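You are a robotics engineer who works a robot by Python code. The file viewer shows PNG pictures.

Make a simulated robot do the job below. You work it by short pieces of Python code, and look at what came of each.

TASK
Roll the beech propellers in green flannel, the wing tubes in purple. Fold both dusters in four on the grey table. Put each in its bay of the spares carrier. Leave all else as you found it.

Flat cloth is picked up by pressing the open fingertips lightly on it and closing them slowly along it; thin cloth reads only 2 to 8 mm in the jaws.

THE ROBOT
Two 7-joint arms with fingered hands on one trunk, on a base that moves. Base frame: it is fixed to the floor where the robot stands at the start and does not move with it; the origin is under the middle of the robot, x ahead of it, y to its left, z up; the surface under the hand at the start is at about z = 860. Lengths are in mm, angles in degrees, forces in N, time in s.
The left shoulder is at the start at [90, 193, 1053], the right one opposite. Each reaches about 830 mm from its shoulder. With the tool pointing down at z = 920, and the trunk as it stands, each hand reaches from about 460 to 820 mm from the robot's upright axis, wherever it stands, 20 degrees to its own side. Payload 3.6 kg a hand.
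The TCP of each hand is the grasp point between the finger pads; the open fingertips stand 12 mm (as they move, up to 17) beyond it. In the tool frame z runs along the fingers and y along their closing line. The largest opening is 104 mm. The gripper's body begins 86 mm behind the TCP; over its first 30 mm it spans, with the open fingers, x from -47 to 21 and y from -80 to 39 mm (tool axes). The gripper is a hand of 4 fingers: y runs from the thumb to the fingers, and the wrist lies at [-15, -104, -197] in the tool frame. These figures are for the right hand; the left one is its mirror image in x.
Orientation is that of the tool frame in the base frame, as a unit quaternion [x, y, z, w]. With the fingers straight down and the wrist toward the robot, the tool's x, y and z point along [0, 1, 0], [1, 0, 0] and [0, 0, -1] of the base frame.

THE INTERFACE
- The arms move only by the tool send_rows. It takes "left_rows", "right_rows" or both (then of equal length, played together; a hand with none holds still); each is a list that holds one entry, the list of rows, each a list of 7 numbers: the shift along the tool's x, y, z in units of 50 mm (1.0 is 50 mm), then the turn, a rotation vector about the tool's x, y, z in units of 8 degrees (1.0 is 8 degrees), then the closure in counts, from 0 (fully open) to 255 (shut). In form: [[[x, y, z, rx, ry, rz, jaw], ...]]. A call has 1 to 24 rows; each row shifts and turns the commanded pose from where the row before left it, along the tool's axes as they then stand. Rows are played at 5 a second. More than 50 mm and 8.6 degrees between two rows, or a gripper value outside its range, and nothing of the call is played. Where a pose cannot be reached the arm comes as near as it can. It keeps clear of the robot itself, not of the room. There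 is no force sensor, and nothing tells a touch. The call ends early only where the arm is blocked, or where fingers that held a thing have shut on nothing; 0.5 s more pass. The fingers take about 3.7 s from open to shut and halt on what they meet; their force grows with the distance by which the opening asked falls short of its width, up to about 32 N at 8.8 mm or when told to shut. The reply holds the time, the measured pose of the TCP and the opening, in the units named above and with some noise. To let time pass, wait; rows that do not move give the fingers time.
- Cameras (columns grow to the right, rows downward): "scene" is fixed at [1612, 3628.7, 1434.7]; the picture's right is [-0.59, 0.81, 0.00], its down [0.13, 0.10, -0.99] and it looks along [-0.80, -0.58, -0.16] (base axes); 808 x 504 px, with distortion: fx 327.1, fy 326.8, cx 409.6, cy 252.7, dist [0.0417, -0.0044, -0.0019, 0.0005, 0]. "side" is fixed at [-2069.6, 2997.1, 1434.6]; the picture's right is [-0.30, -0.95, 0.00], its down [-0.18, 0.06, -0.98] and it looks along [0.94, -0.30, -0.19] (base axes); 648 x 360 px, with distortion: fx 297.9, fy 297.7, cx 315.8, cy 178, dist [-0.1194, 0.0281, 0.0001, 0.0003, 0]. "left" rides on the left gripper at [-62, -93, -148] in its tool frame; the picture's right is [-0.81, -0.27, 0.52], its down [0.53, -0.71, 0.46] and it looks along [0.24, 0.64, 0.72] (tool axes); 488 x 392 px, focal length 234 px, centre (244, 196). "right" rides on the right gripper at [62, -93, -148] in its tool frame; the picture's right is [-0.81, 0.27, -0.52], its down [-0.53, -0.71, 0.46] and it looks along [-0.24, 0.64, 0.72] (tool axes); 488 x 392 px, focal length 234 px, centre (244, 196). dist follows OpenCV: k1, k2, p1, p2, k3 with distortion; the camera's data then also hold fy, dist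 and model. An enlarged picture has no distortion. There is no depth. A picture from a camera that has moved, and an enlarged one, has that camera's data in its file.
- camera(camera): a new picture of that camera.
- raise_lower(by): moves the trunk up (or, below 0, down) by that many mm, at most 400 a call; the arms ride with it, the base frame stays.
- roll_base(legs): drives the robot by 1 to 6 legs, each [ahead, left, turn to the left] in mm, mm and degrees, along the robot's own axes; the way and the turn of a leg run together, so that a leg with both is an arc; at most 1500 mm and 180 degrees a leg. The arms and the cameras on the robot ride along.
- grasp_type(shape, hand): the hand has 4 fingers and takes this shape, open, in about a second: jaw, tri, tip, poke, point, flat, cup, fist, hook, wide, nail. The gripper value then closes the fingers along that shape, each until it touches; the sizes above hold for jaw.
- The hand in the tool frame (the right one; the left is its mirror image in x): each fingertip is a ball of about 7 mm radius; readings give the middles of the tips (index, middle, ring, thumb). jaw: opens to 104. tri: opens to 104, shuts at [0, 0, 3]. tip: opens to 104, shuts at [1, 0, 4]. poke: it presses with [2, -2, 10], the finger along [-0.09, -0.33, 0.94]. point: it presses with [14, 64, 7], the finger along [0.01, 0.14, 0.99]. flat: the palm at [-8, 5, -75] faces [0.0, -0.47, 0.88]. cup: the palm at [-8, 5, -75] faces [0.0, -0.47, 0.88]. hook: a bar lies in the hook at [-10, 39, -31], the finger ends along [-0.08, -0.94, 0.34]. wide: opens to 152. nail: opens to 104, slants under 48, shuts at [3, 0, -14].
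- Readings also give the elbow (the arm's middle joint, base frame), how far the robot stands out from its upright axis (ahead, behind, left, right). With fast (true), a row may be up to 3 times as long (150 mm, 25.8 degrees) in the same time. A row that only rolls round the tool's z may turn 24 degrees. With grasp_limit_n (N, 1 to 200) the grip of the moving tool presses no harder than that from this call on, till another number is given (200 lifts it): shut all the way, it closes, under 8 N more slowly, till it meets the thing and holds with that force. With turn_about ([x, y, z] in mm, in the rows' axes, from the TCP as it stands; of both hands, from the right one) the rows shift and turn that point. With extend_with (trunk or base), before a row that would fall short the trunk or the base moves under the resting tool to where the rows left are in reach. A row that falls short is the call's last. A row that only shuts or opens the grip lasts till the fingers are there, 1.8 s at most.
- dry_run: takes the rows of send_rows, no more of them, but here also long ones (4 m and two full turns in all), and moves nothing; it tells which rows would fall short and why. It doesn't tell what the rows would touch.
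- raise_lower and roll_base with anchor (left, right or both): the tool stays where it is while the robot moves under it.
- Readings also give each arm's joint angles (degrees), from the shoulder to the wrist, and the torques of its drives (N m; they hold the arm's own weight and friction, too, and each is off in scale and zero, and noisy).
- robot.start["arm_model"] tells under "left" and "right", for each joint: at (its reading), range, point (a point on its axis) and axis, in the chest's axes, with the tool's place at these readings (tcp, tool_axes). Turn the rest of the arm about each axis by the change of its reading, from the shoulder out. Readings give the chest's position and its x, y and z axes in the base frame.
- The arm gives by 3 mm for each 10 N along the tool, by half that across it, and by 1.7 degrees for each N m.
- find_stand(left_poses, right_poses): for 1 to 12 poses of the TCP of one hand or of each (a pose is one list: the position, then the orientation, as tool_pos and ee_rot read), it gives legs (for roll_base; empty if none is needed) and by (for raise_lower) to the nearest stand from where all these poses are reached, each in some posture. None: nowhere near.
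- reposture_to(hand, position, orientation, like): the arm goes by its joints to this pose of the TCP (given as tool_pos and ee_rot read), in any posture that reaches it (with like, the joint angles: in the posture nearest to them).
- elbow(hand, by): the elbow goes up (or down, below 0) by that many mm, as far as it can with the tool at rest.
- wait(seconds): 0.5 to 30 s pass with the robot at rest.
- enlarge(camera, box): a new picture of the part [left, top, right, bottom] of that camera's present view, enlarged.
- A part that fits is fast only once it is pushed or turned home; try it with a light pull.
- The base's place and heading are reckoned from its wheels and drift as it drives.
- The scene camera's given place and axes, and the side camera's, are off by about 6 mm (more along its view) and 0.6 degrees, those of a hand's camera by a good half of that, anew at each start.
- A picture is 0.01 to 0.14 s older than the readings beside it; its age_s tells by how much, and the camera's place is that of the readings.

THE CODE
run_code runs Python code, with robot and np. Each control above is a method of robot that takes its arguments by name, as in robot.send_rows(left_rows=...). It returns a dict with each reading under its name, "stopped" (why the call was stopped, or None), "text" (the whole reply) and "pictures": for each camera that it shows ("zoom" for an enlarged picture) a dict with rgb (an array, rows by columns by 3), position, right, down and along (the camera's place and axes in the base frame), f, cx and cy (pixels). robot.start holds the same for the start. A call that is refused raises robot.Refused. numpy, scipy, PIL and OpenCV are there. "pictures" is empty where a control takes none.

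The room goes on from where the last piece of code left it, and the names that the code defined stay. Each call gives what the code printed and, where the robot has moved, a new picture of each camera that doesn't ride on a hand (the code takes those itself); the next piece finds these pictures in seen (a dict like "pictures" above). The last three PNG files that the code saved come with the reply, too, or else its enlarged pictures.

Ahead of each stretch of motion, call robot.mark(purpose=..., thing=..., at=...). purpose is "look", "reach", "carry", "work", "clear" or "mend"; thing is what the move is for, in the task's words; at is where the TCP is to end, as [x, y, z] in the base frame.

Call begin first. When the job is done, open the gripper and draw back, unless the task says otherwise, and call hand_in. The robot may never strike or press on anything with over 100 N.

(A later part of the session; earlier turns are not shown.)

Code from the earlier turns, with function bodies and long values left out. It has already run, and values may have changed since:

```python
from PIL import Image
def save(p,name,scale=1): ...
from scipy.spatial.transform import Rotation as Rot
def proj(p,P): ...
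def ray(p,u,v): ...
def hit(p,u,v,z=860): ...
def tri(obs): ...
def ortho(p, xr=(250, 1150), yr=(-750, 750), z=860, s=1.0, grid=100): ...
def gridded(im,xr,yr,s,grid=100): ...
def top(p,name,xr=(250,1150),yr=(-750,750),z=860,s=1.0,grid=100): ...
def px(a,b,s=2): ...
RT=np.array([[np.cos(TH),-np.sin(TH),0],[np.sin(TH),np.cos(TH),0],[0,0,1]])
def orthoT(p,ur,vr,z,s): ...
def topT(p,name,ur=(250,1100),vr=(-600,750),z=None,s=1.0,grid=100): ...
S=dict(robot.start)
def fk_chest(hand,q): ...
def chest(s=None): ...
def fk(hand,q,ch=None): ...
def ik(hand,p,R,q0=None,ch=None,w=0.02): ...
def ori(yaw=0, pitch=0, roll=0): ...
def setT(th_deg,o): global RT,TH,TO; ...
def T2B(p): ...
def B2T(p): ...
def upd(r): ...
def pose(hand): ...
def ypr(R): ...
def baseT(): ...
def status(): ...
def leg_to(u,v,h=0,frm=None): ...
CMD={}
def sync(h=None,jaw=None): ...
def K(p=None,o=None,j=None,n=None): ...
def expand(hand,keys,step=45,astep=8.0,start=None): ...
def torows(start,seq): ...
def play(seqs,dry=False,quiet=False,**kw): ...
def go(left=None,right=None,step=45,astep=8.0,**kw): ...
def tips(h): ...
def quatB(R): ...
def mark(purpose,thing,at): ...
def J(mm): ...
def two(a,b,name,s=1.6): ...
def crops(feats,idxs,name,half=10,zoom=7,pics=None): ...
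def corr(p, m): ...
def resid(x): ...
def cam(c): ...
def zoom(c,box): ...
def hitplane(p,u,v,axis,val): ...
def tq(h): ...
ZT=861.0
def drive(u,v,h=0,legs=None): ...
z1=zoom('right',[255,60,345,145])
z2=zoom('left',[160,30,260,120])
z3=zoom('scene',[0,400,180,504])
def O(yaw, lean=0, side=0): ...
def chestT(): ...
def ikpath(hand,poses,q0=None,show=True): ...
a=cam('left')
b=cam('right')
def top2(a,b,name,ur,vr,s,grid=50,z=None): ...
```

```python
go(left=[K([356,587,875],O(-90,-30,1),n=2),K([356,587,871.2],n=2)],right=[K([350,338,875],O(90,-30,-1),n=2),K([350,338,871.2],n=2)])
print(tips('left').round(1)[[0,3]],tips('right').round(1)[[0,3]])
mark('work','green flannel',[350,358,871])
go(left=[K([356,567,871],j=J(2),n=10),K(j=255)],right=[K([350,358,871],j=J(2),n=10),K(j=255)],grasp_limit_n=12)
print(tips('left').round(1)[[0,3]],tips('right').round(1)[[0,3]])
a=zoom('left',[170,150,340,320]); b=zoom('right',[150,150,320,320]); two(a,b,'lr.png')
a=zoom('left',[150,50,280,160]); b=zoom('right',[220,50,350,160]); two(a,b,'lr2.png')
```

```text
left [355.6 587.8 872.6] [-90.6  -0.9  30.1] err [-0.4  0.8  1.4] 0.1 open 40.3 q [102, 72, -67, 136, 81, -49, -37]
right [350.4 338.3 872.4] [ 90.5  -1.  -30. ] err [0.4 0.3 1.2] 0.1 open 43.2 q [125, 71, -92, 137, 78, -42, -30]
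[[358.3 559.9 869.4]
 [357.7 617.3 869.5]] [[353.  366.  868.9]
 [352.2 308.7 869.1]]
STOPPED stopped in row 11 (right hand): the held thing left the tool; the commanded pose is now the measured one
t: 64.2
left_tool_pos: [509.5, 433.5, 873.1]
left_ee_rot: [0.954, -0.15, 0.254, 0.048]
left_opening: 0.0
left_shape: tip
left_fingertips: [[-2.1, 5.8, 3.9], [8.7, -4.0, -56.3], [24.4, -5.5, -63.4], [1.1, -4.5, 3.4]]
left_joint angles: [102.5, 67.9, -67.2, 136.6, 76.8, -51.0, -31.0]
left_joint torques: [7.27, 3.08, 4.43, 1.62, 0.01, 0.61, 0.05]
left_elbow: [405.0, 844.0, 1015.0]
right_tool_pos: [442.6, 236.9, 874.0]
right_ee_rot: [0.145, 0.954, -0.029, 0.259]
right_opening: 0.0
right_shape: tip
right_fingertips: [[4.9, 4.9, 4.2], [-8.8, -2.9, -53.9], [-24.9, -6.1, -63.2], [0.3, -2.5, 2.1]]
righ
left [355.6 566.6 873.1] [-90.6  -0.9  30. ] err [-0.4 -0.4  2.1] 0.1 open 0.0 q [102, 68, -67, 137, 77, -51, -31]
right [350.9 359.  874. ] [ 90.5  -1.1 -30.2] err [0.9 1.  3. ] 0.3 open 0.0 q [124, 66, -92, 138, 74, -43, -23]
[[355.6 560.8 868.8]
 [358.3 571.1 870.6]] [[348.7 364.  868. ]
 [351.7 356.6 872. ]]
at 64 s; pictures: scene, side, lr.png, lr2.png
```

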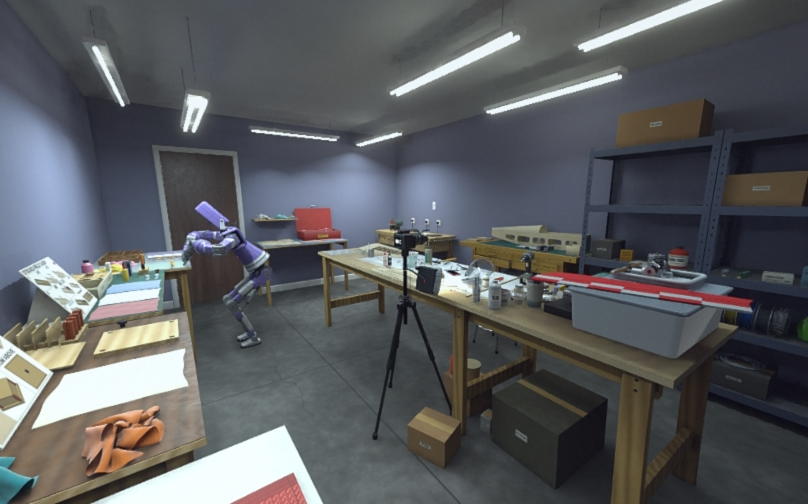

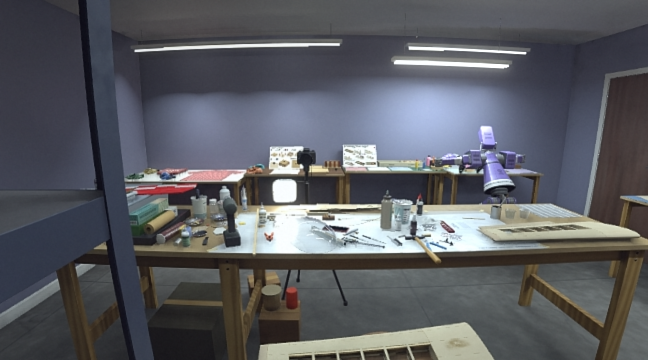

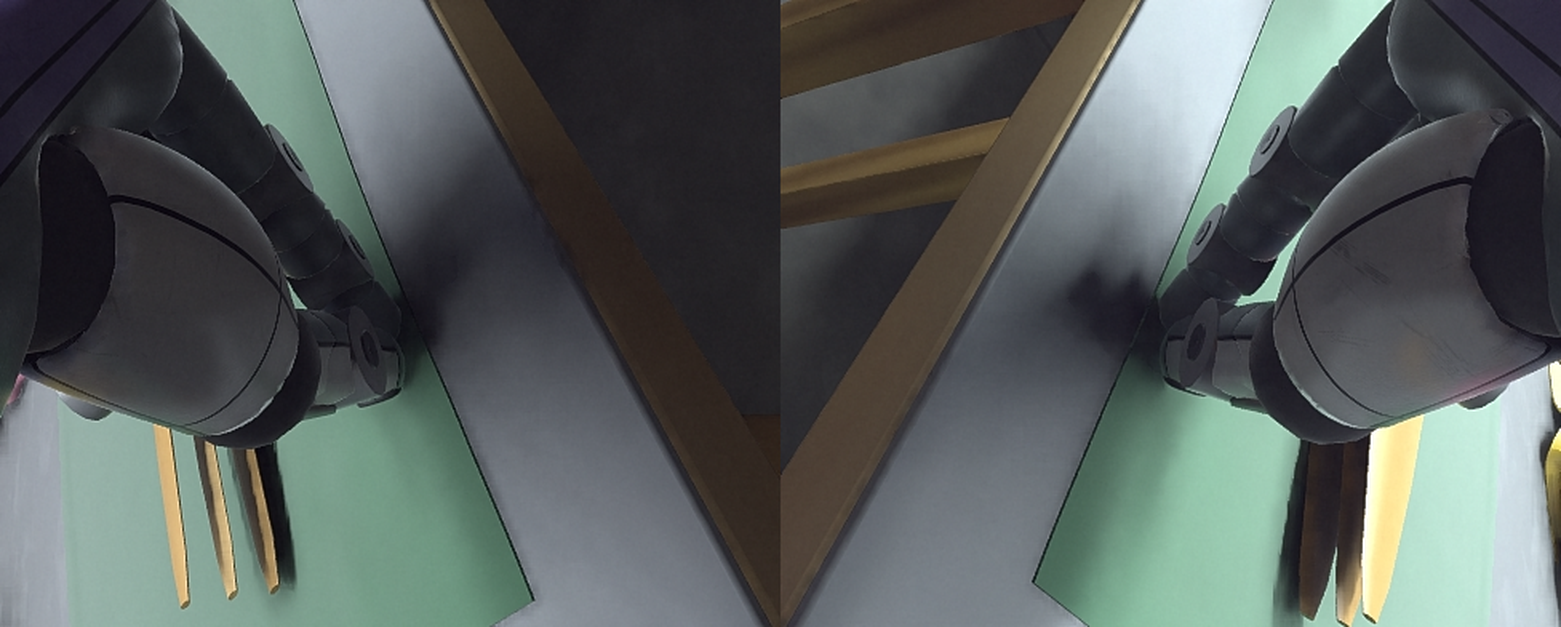

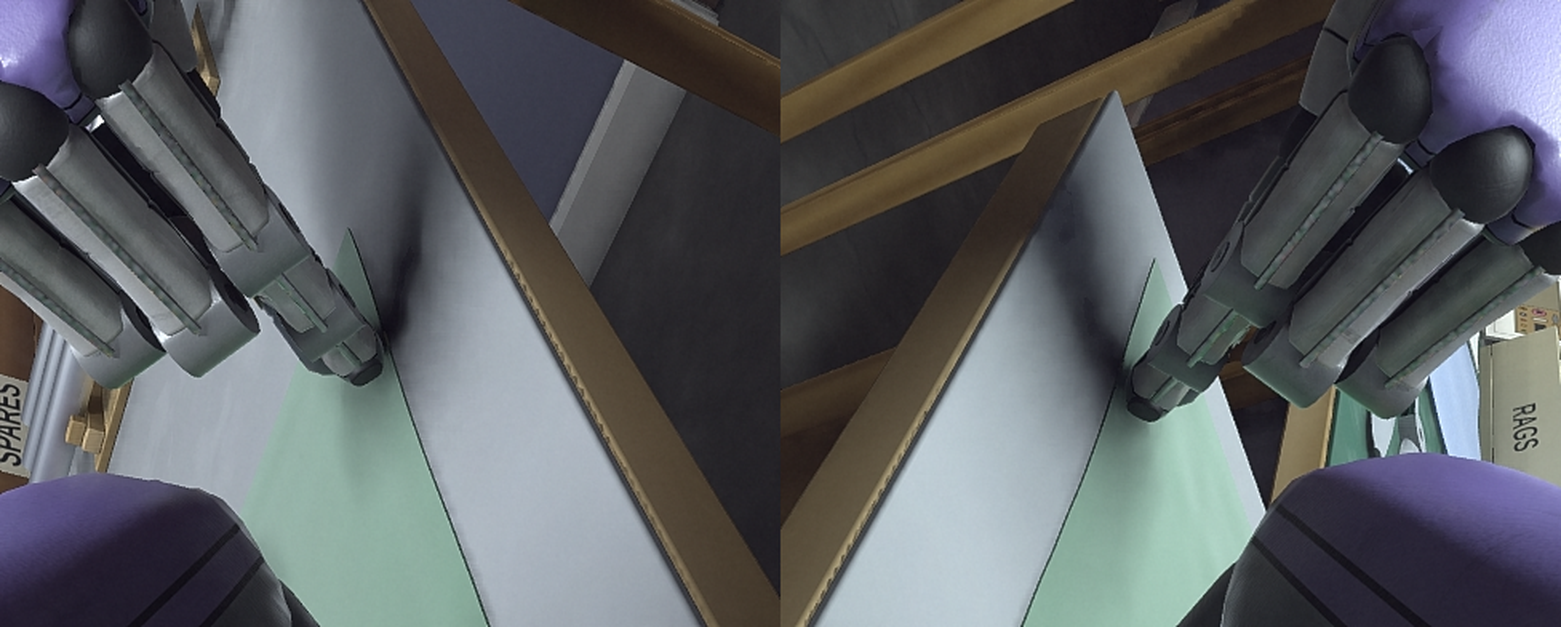

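```python
sync()
mark('mend','green flannel',[350,340,871])
go(left=[K([356,568,878],j=J(10),n=1),K([356,584,878],O(-90,-30,3),J(48),n=8)],right=[K([350,358,878],j=J(10),n=1),K([350,341,878],O(90,-30,-3),J(48),n=8)])
print(tips('left').round(1)[[0,3]],tips('right').round(1)[[0,3]])
for h in CMD:
    p,R=pose(h); e=p-CMD[h][0]
    if np.linalg.norm(e)>1.5: CMD[h][0]=p
t0={h:tq(h) for h in CMD}
go(left=[K([356,584,871],n=3)],right=[K([350,341,871],n=3)])
print(tips('left').round(1)[[0,3]],tips('right').round(1)[[0,3]]); print({h:(tq(h)-t0[h]).round(2) for h in CMD})
mark('work','green flannel',[350,358,871])
go(left=[K([356,577,871],j=J(32),n=5)],right=[K([350,348,871],j=J(32),n=5)])
print(tips('left').round(1)[[0,3]],tips('right').round(1)[[0,3]]); print({h:(tq(h)-t0[h]).round(2) for h in CMD})
a=zoom('left',[170,150,340,320]); b=zoom('right',[150,150,320,320]); two(a,b,'lr.png')
a=zoom('left',[150,50,280,160]); b=zoom('right',[220,50,350,160]); two(a,b,'lr2.png')
```

```text
left [356.3 584.3 877.2] [-91.4  -2.7  29.9] err [ 0.3  0.3 -0.8] 0.2 open 47.8 q [101, 72, -66, 135, 84, -48, -39]
right [350.  340.8 876.5] [ 91.4  -2.5 -29.7] err [ 0.  -0.2 -1.5] 0.3 open 44.9 q [124, 71, -91, 137, 82, -41, -32]
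[[357.2 552.2 875.4]
 [358.4 616.  873.4]] [[352.2 371.5 874.3]
 [351.7 309.1 872.6]]
left [355.3 584.3 872.6] [-91.5  -2.4  30.1] err [-0.7  0.3  1.6] 0.2 open 47.6 q [101, 72, -66, 135, 83, -47, -39]
right [349.2 340.9 872.7] [ 91.4  -2.3 -29.9] err [-0.8 -0.1  1.7] 0.4 open 45.2 q [124, 71, -91, 137, 80, -41, -32]
[[356.5 553.9 870.7]
 [358.  615.4 869.2]] [[351.3 371.5 870.4]
 [352.6 309.7 869.5]]
{'left': array([-0.82, -0.24, -1.94, -0.45, -0.09, -0.43,  0.11]), 'right': array([-0.64, -0.13, -1.67, -0.25,  0.06, -0.53,  0.08])}
left [355.8 576.5 872.7] [-91.7  -2.5  30.4] err [-0.2 -0.5  1.7] 0.4 open 32.5 q [101, 71, -66, 136, 81, -48, -37]
right [349.1 348.2 872.5] [ 91.5  -2.4 -29.9] err [-0.9  0.2  1.5] 0.3 open 32.2 q [123, 70, -91, 137, 79, -41, -30]
[[357.5 553.9 870.3]
 [359.  600.1 869.1]] [[350.3 370.8 870.3]
 [352.3 325.4 868.8]]
{'left': array([-1.25,  0.56, -2.39, -0.28,  0.06, -1.01,  0.07]), 'right': array([-1.03,  0.26, -2.2 , -1.11,  0.  , -1.02,  0.01])}
at 69 s; pictures: scene, side, lr.png, lr2.png
```

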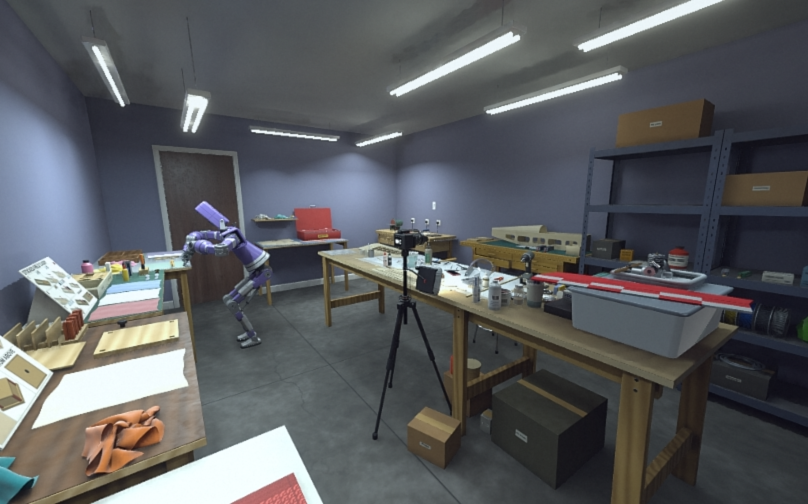

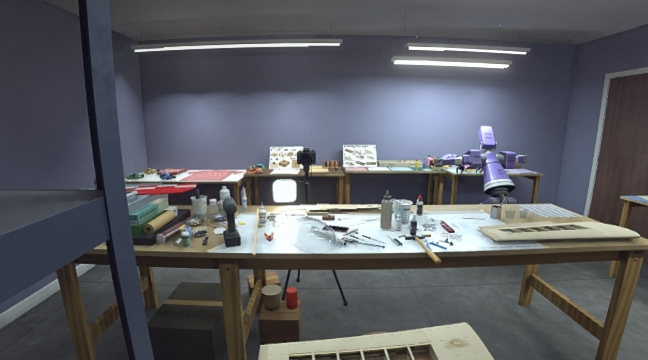

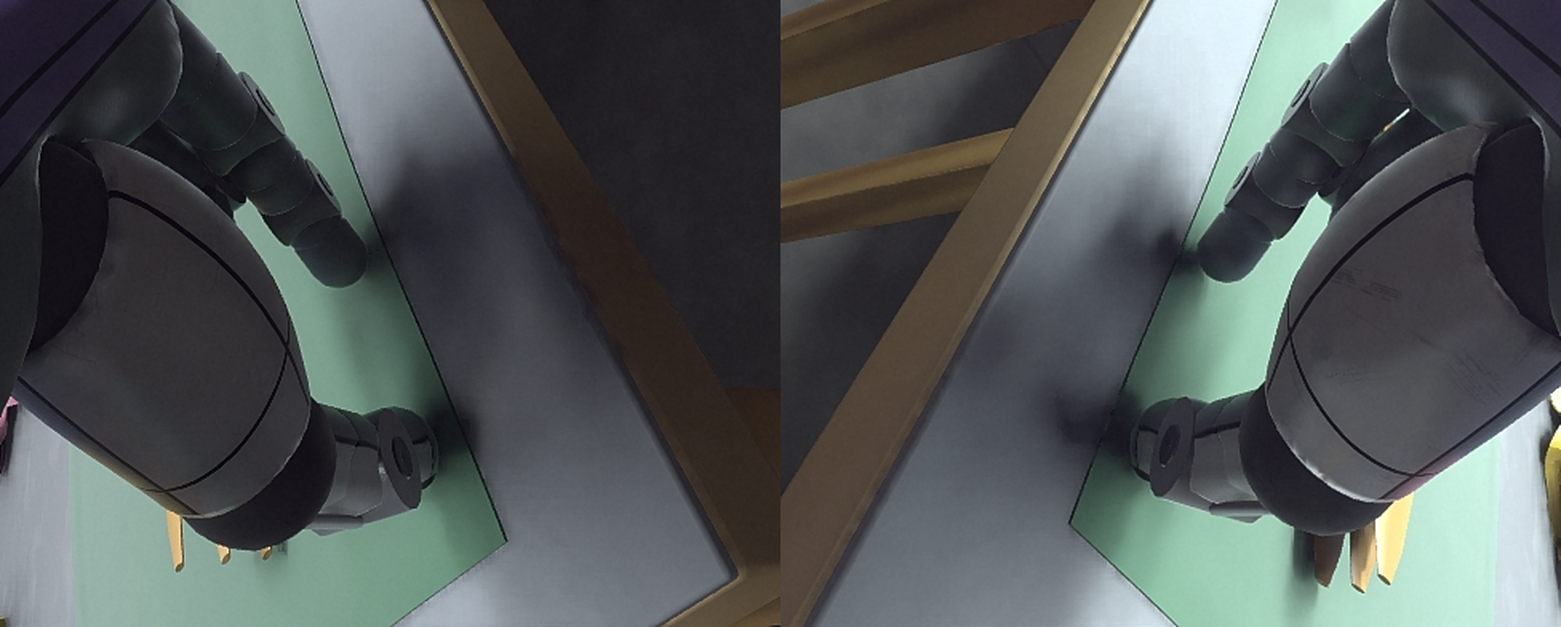

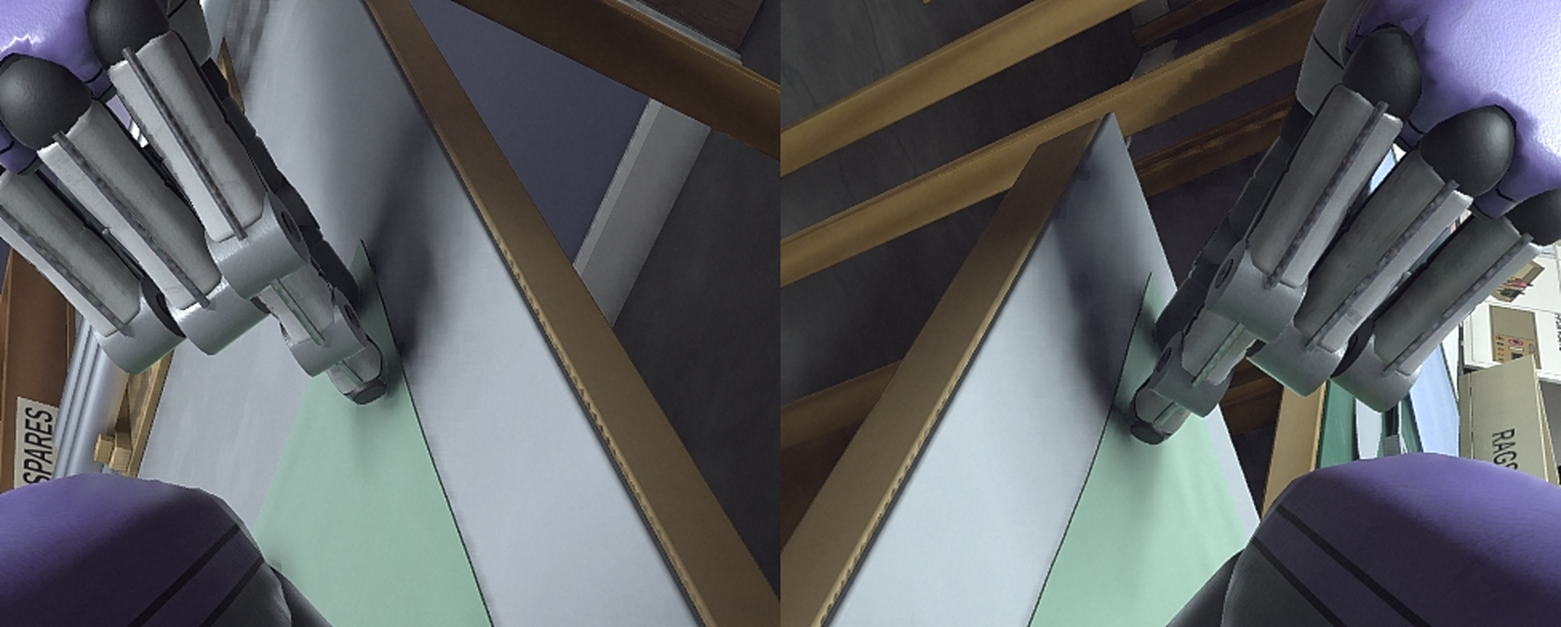

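```python
a=cam('left'); b=cam('right')
top2(a,b,'t.png',(320,420),((530,650),(280,400)),6,10)
z1=zoom('right',[195,235,255,285]); z2=zoom('left',[190,100,235,135])
def bright(p,g=0.6):
    q=dict(p); q['rgb']=(255*(np.asarray(p['rgb'])/255.)**g).astype(np.uint8); return q
two(bright(z1),bright(z2),'lr.png')
zs=zoom('scene',[165,248,200,274]); save(zs,'zs.png',1.3)
```

```text
at 69 s; pictures: t.png, lr.png, zs.png
```

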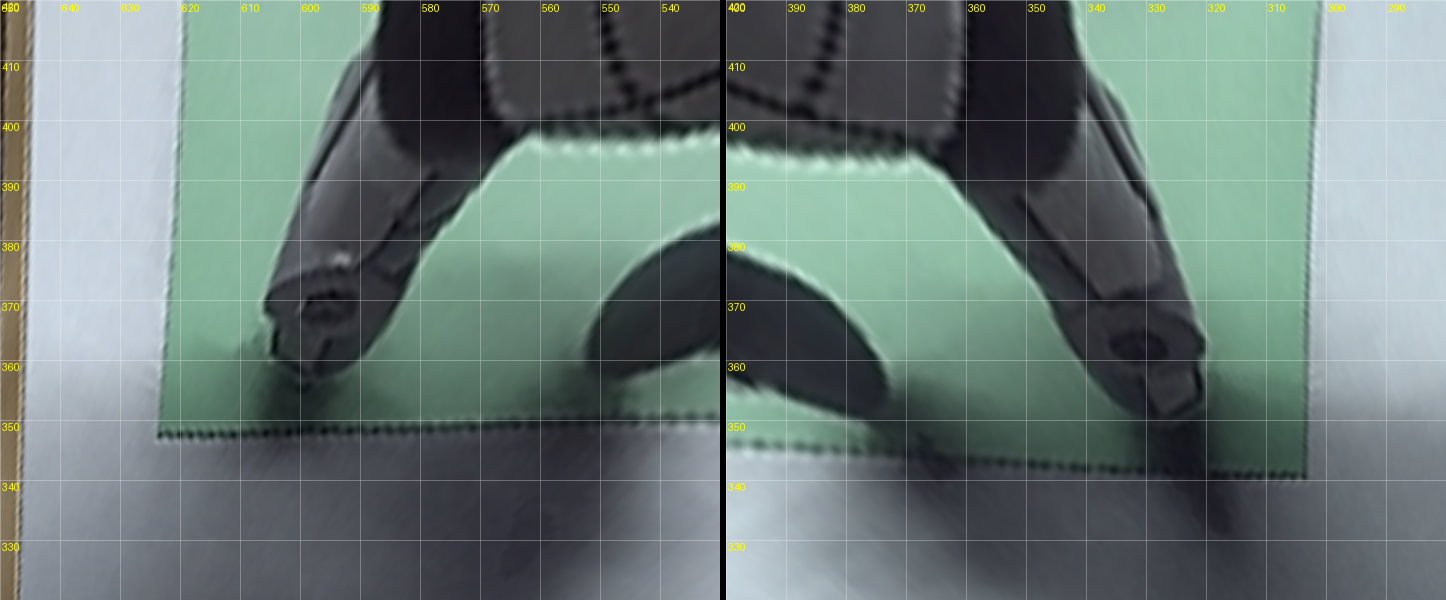

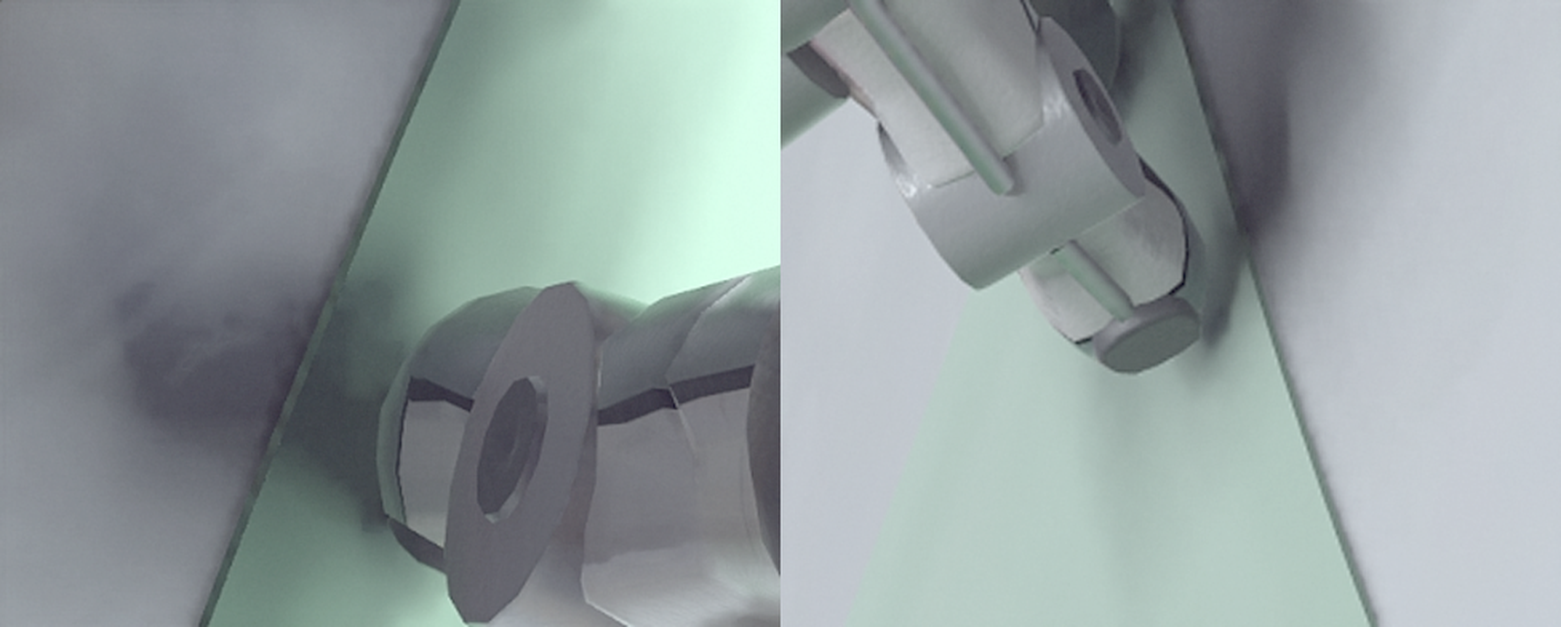

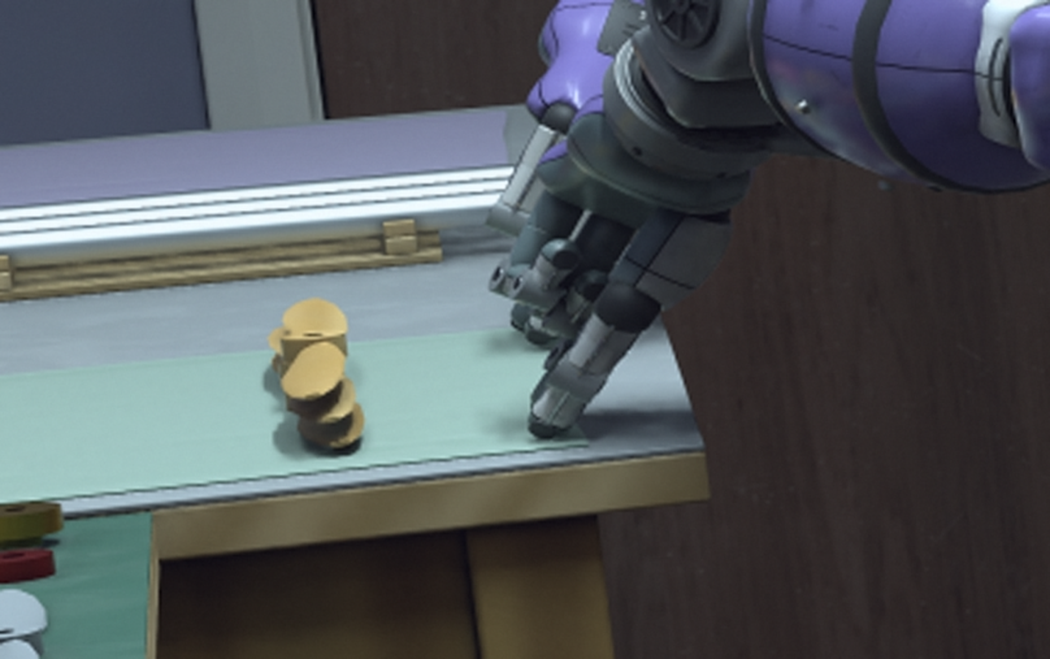

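```python
mark('mend','green flannel',[353,362,871])
go(left=[K([356,577,877],n=1),K([360,565,878],O(-90,0,1),J(90),n=10)],right=[K([350,348,877],n=1),K([354,362,878],O(90,0,-1),J(90),n=10)])
print(S['left_fingertips'],S['right_fingertips'])
print(tips('left').round(1)[[0,3]],tips('right').round(1)[[0,3]])
zs=zoom('left',[150,40,290,160]); z2=zoom('right',[190,230,290,350]); two(bright(zs),bright(z2),'lr.png')
```

```text
left [360.  564.7 877.2] [-90.2  -1.2   0.3] err [-0.  -0.3 -0.8] 0.4 open 91.3 q [107, 55, -66, 113, 106, -71, -36]
right [353.2 361.7 877. ] [90.2 -1.1  0.2] err [-0.8 -0.3 -1. ] 0.3 open 89.3 q [125, 55, -88, 114, 113, -60, -37]
[[-0.9, 51.6, 3.7], [9.2, -4.6, -46.4], [25.1, -7.1, -55.5], [-0.2, -53.1, 3.3]] [[-0.4, 51.9, 4.4], [-8.3, -3.9, -48.3], [-24.8, -7.4, -54.8], [0.2, -53.2, 2.6]]
[[358.9 513.  874.6]
 [360.  617.7 872.8]] [[353.3 413.7 873.6]
 [353.2 308.6 873.3]]
at 73 s; pictures: scene, side, lr.png
```

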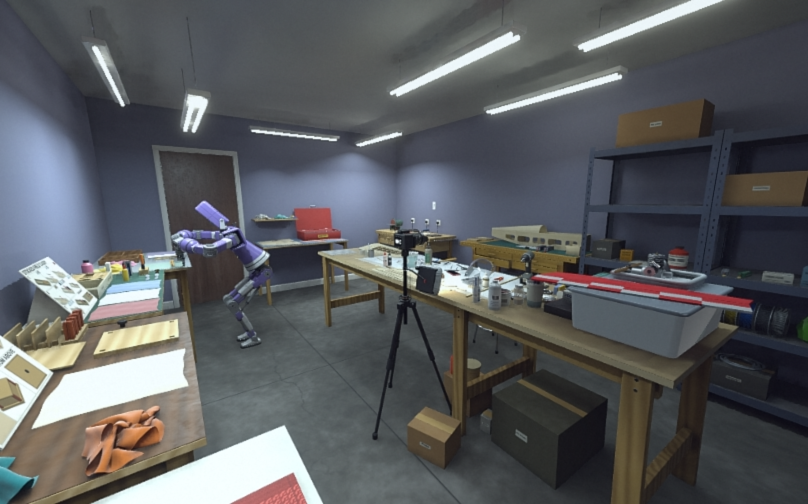

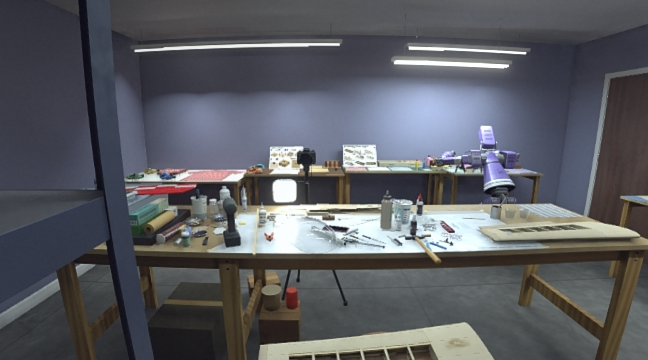

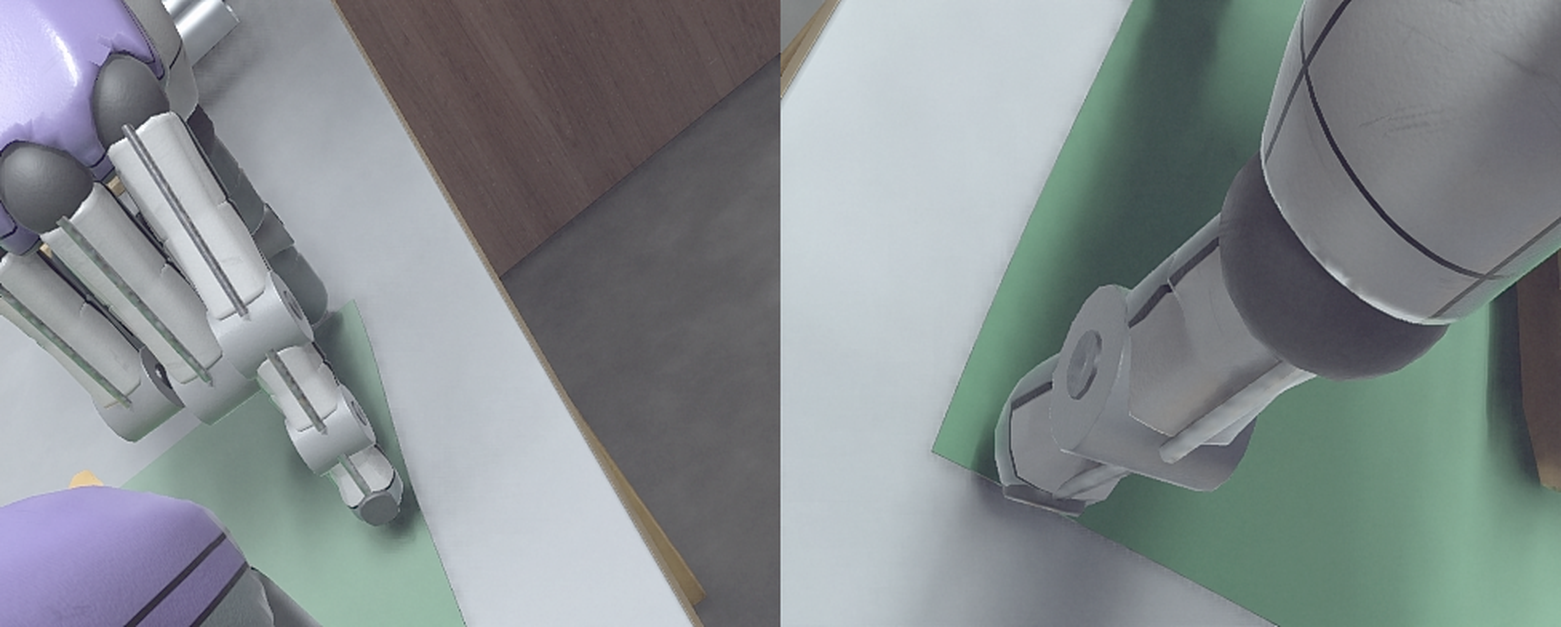

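```python
t0={h:tq(h) for h in CMD}
go(left=[K([360,564,872.6],n=2)],right=[K([354,363,872.3],O(90,0,-1.5),n=2)])
print(tips('left').round(1)[[0,3]],tips('right').round(1)[[0,3]]); print({h:(tq(h)-t0[h]).round(2) for h in CMD})
mark('work','green flannel',[354,380,872])
go(left=[K([360,546.5,872.8],j=J(55),n=10)],right=[K([354,380.5,872.5],j=J(55),n=10)])
print(tips('left').round(1)[[0,3]],tips('right').round(1)[[0,3]]); print({h:(tq(h)-t0[h]).round(2) for h in CMD})
a=cam('left'); b=cam('right'); two(bright(a,.8),bright(b,.8),'lr.png')
```

```text
left [359.7 563.6 871.9] [-90.2  -1.2   0.3] err [-0.3 -0.4 -0.7] 0.4 open 91.6 q [106, 55, -66, 113, 106, -70, -36]
right [353.7 362.7 871.7] [90.3 -1.   0.2] err [-0.3 -0.3 -0.6] 0.6 open 89.3 q [124, 55, -89, 114, 112, -59, -37]
[[358.6 512.  869.3]
 [359.7 616.7 867.5]] [[353.9 414.7 868.2]
 [353.7 309.6 868.2]]
{'left': array([-0.2 , -0.42, -0.55,  1.08, -0.09, -0.12,  0.03]), 'right': array([ 0.04, -0.27, -0.99, -0.2 , -0.11, -0.28,  0.07])}
left [360.  546.1 872.6] [-90.2  -1.    0.3] err [ 0.  -0.4 -0.2] 0.3 open 54.8 q [107, 52, -67, 113, 104, -70, -34]
right [353.2 379.6 872.5] [90.2 -1.4  0.2] err [-0.8 -0.9  0. ] 0.4 open 52.8 q [124, 52, -88, 114, 111, -58, -35]
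[[360.2 511.9 867.6]
 [359.6 581.  869. ]] [[353.  411.1 869.8]
 [354.7 342.9 868.4]]
{'left': array([ 0.06, -1.55, -0.91,  0.53, -0.05, -0.11, -0.08]), 'right': array([-0.34, -0.37, -1.2 , -0.5 , -0.02,  0.03, -0.03])}
at 76 s; pictures: scene, side, lr.png
```

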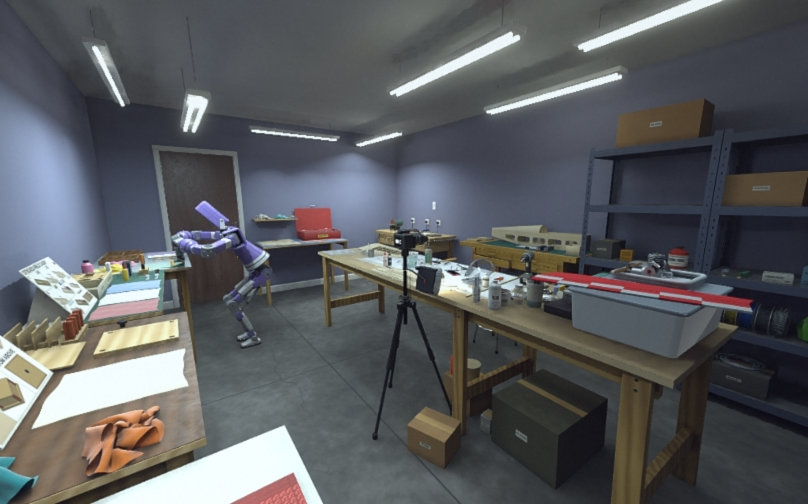

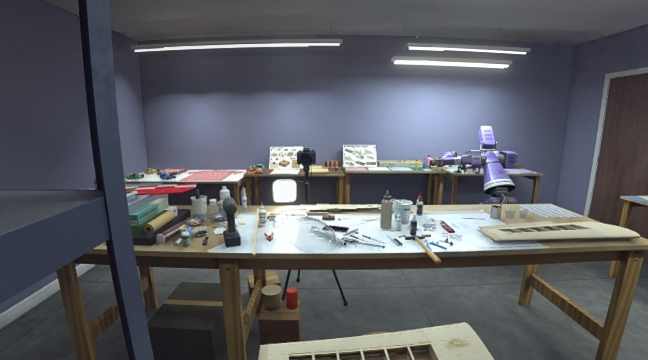

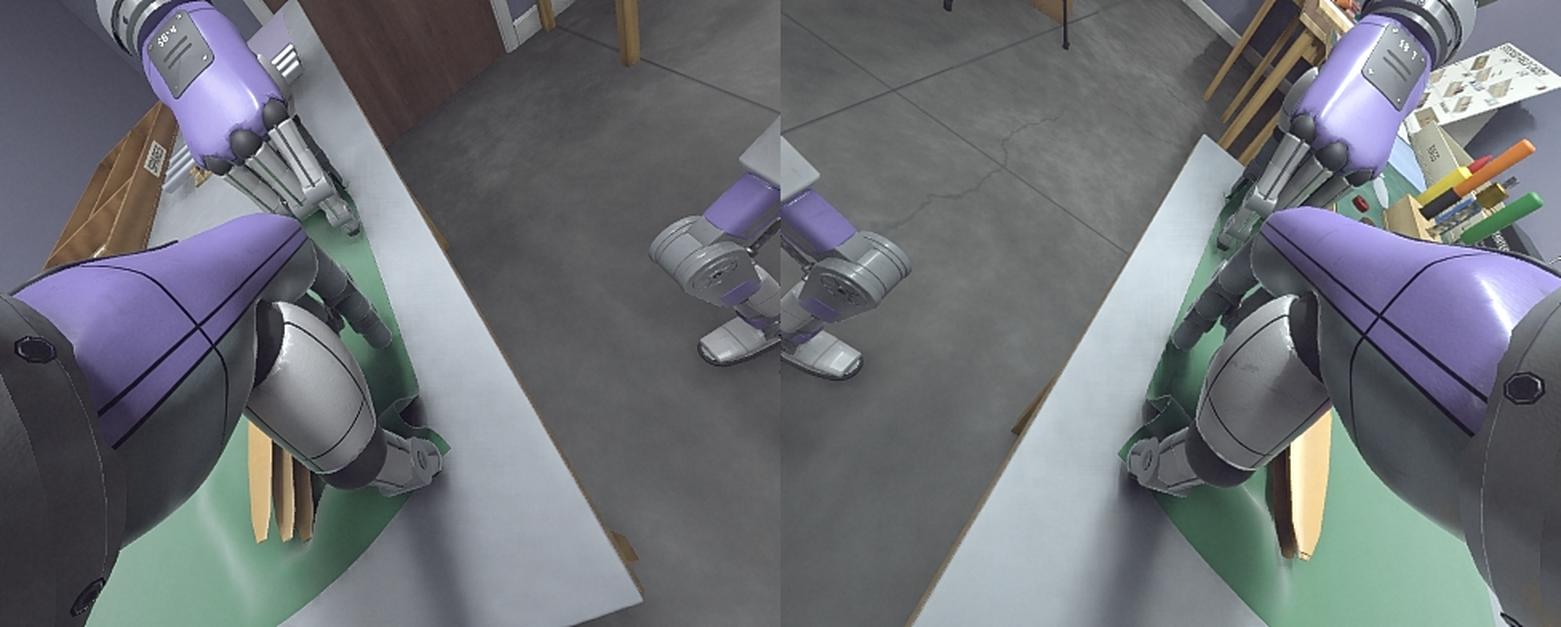

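```python
z1=zoom('left',[200,200,320,320]); z2=zoom('right',[170,200,290,320]); two(bright(z1,.7),bright(z2,.7),'lr.png')
top2(a,b,'t.png',(310,560),((480,660),(260,440)),4,20)
zs=zoom('scene',[160,246,200,276]); save(zs,'zs.png',1.3)
```

```text
at 76 s; pictures: lr.png, t.png, zs.png
```

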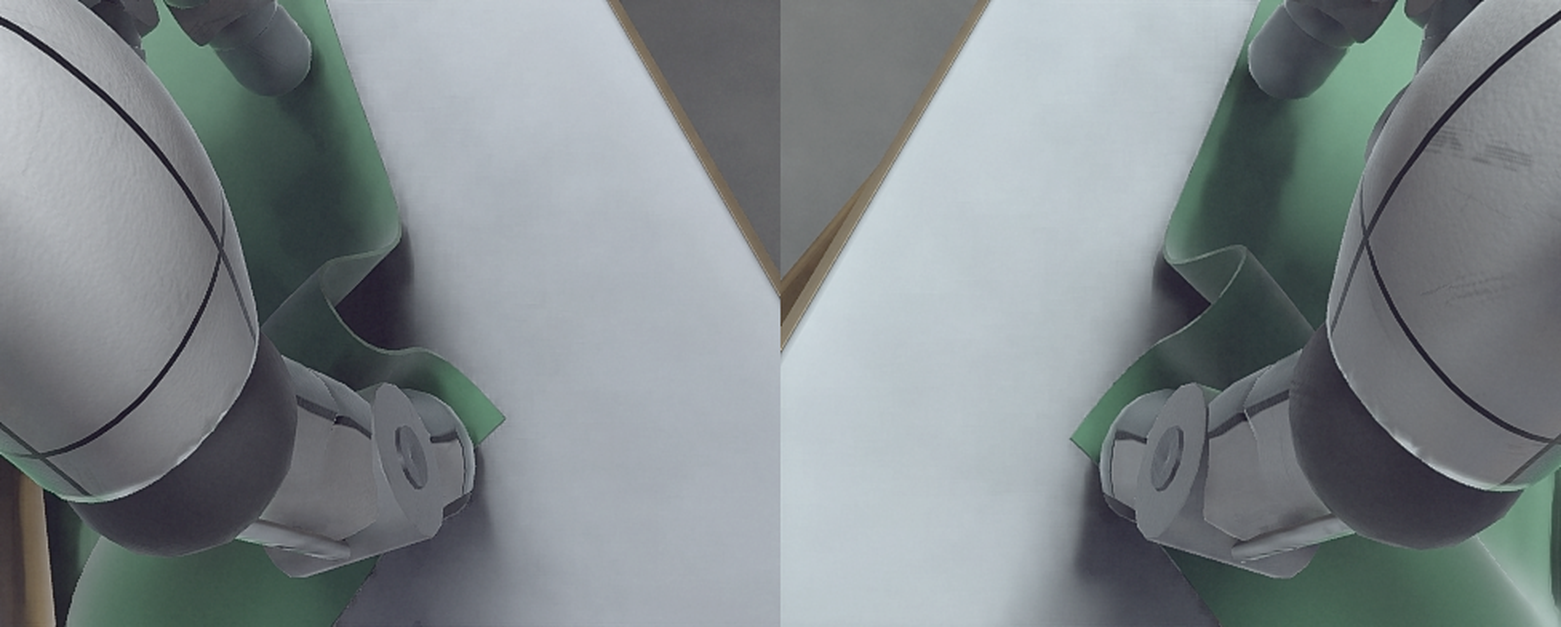

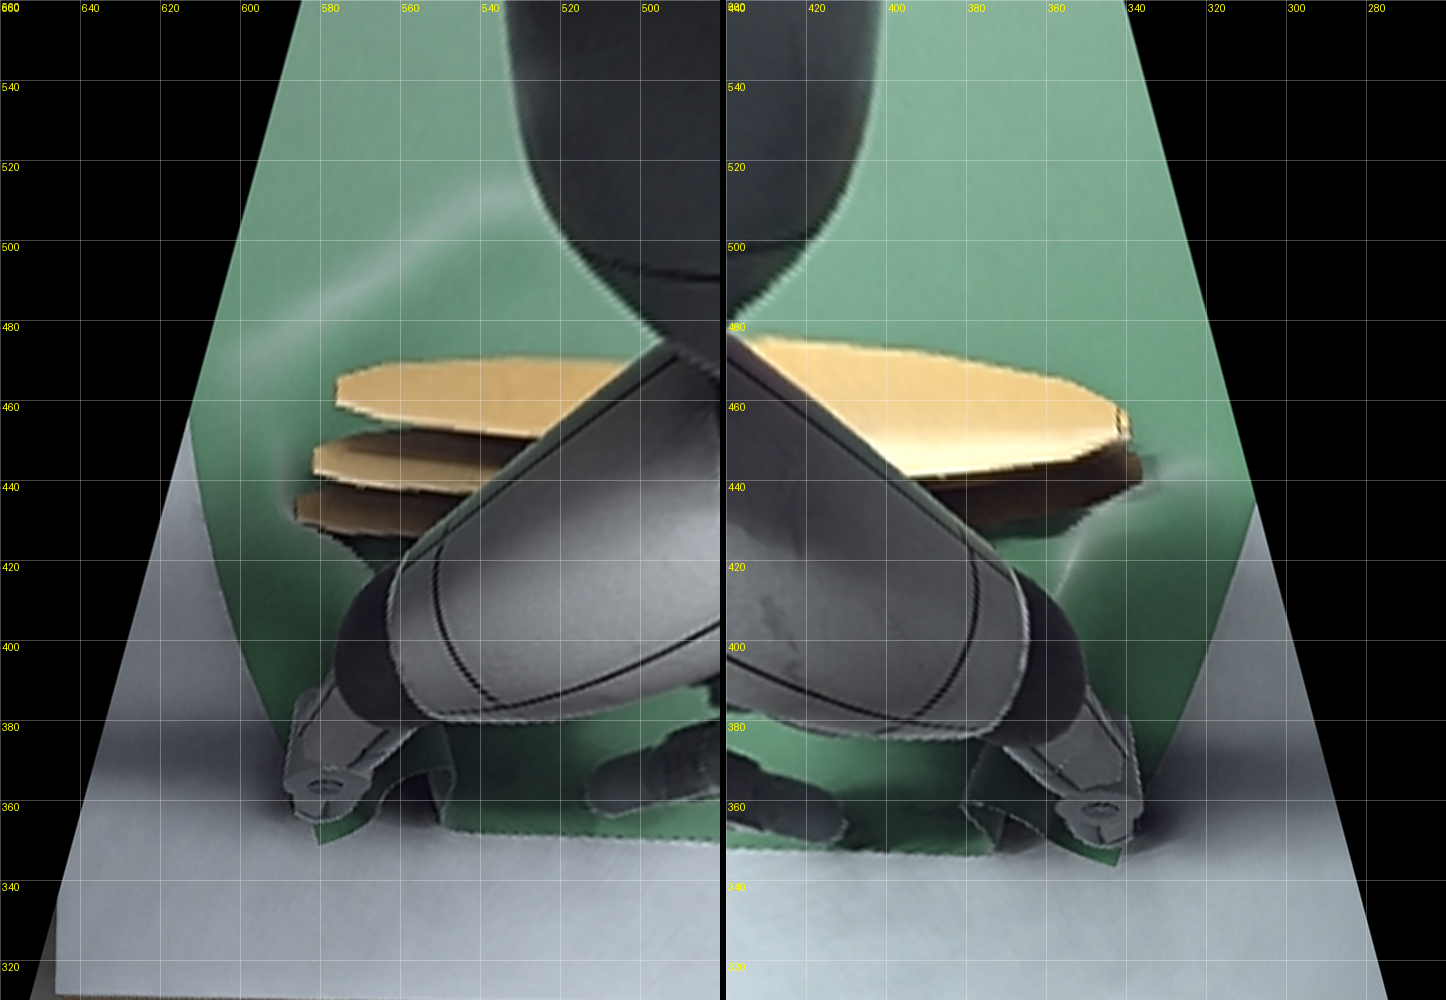

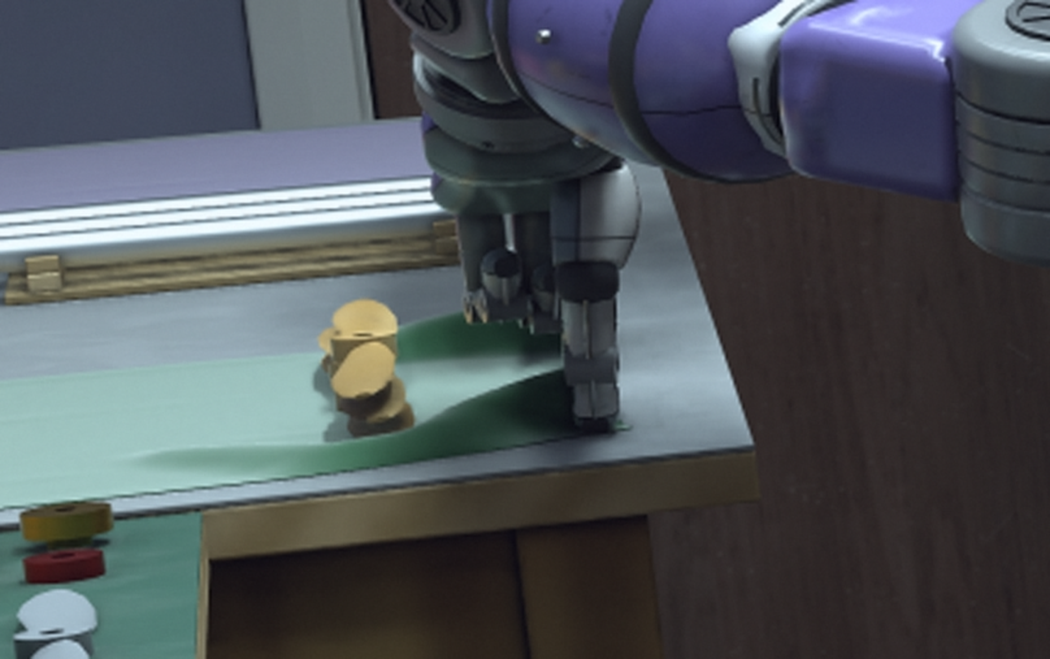

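```python
go(left=[K([360,560,873.0],O(-90,0,3),J(28),n=6),K([360,573,873],j=J(2),n=6),K(j=255)],right=[K([354,365,872.7],O(90,0,-3),J(28),n=6),K([354,351,872.7],j=J(2),n=6),K(j=255)],grasp_limit_n=12)
print(tips('left').round(1)[[0,3]],tips('right').round(1)[[0,3]]); print(S['left_fingertips'],S['right_fingertips'])
z1=zoom('left',[190,180,310,300]); z2=zoom('right',[180,180,300,300]); two(bright(z1,.7),bright(z2,.7),'lr.png')
a=zoom('left',[150,70,280,180]); b=zoom('right',[220,70,350,180]); two(bright(a,.8),bright(b,.8),'lr2.png')
```

```text
left [360.  572.  871.8] [-90.1  -3.1   0. ] err [ 0.  -1.  -1.2] 0.2 open 8.1 q [107, 57, -67, 113, 109, -69, -39]
right [354.  350.2 872. ] [90.1 -2.9  0.3] err [-0.  -0.8 -0.7] 0.4 open 0.9 q [125, 58, -90, 114, 116, -59, -41]
[[358.  565.2 870.1]
 [359.2 578.  870.1]] [[350.7 356.  868. ]
 [353.2 343.7 870.4]]
[[-2.0, 6.7, 2.1], [8.2, -2.2, -58.7], [25.0, -3.7, -66.5], [-0.9, -6.0, 1.4]] [[3.2, 5.6, 4.3], [-8.6, -3.3, -54.5], [-24.8, -7.0, -61.8], [0.8, -6.6, 1.3]]
at 79 s; pictures: scene, side, lr.png, lr2.png
```

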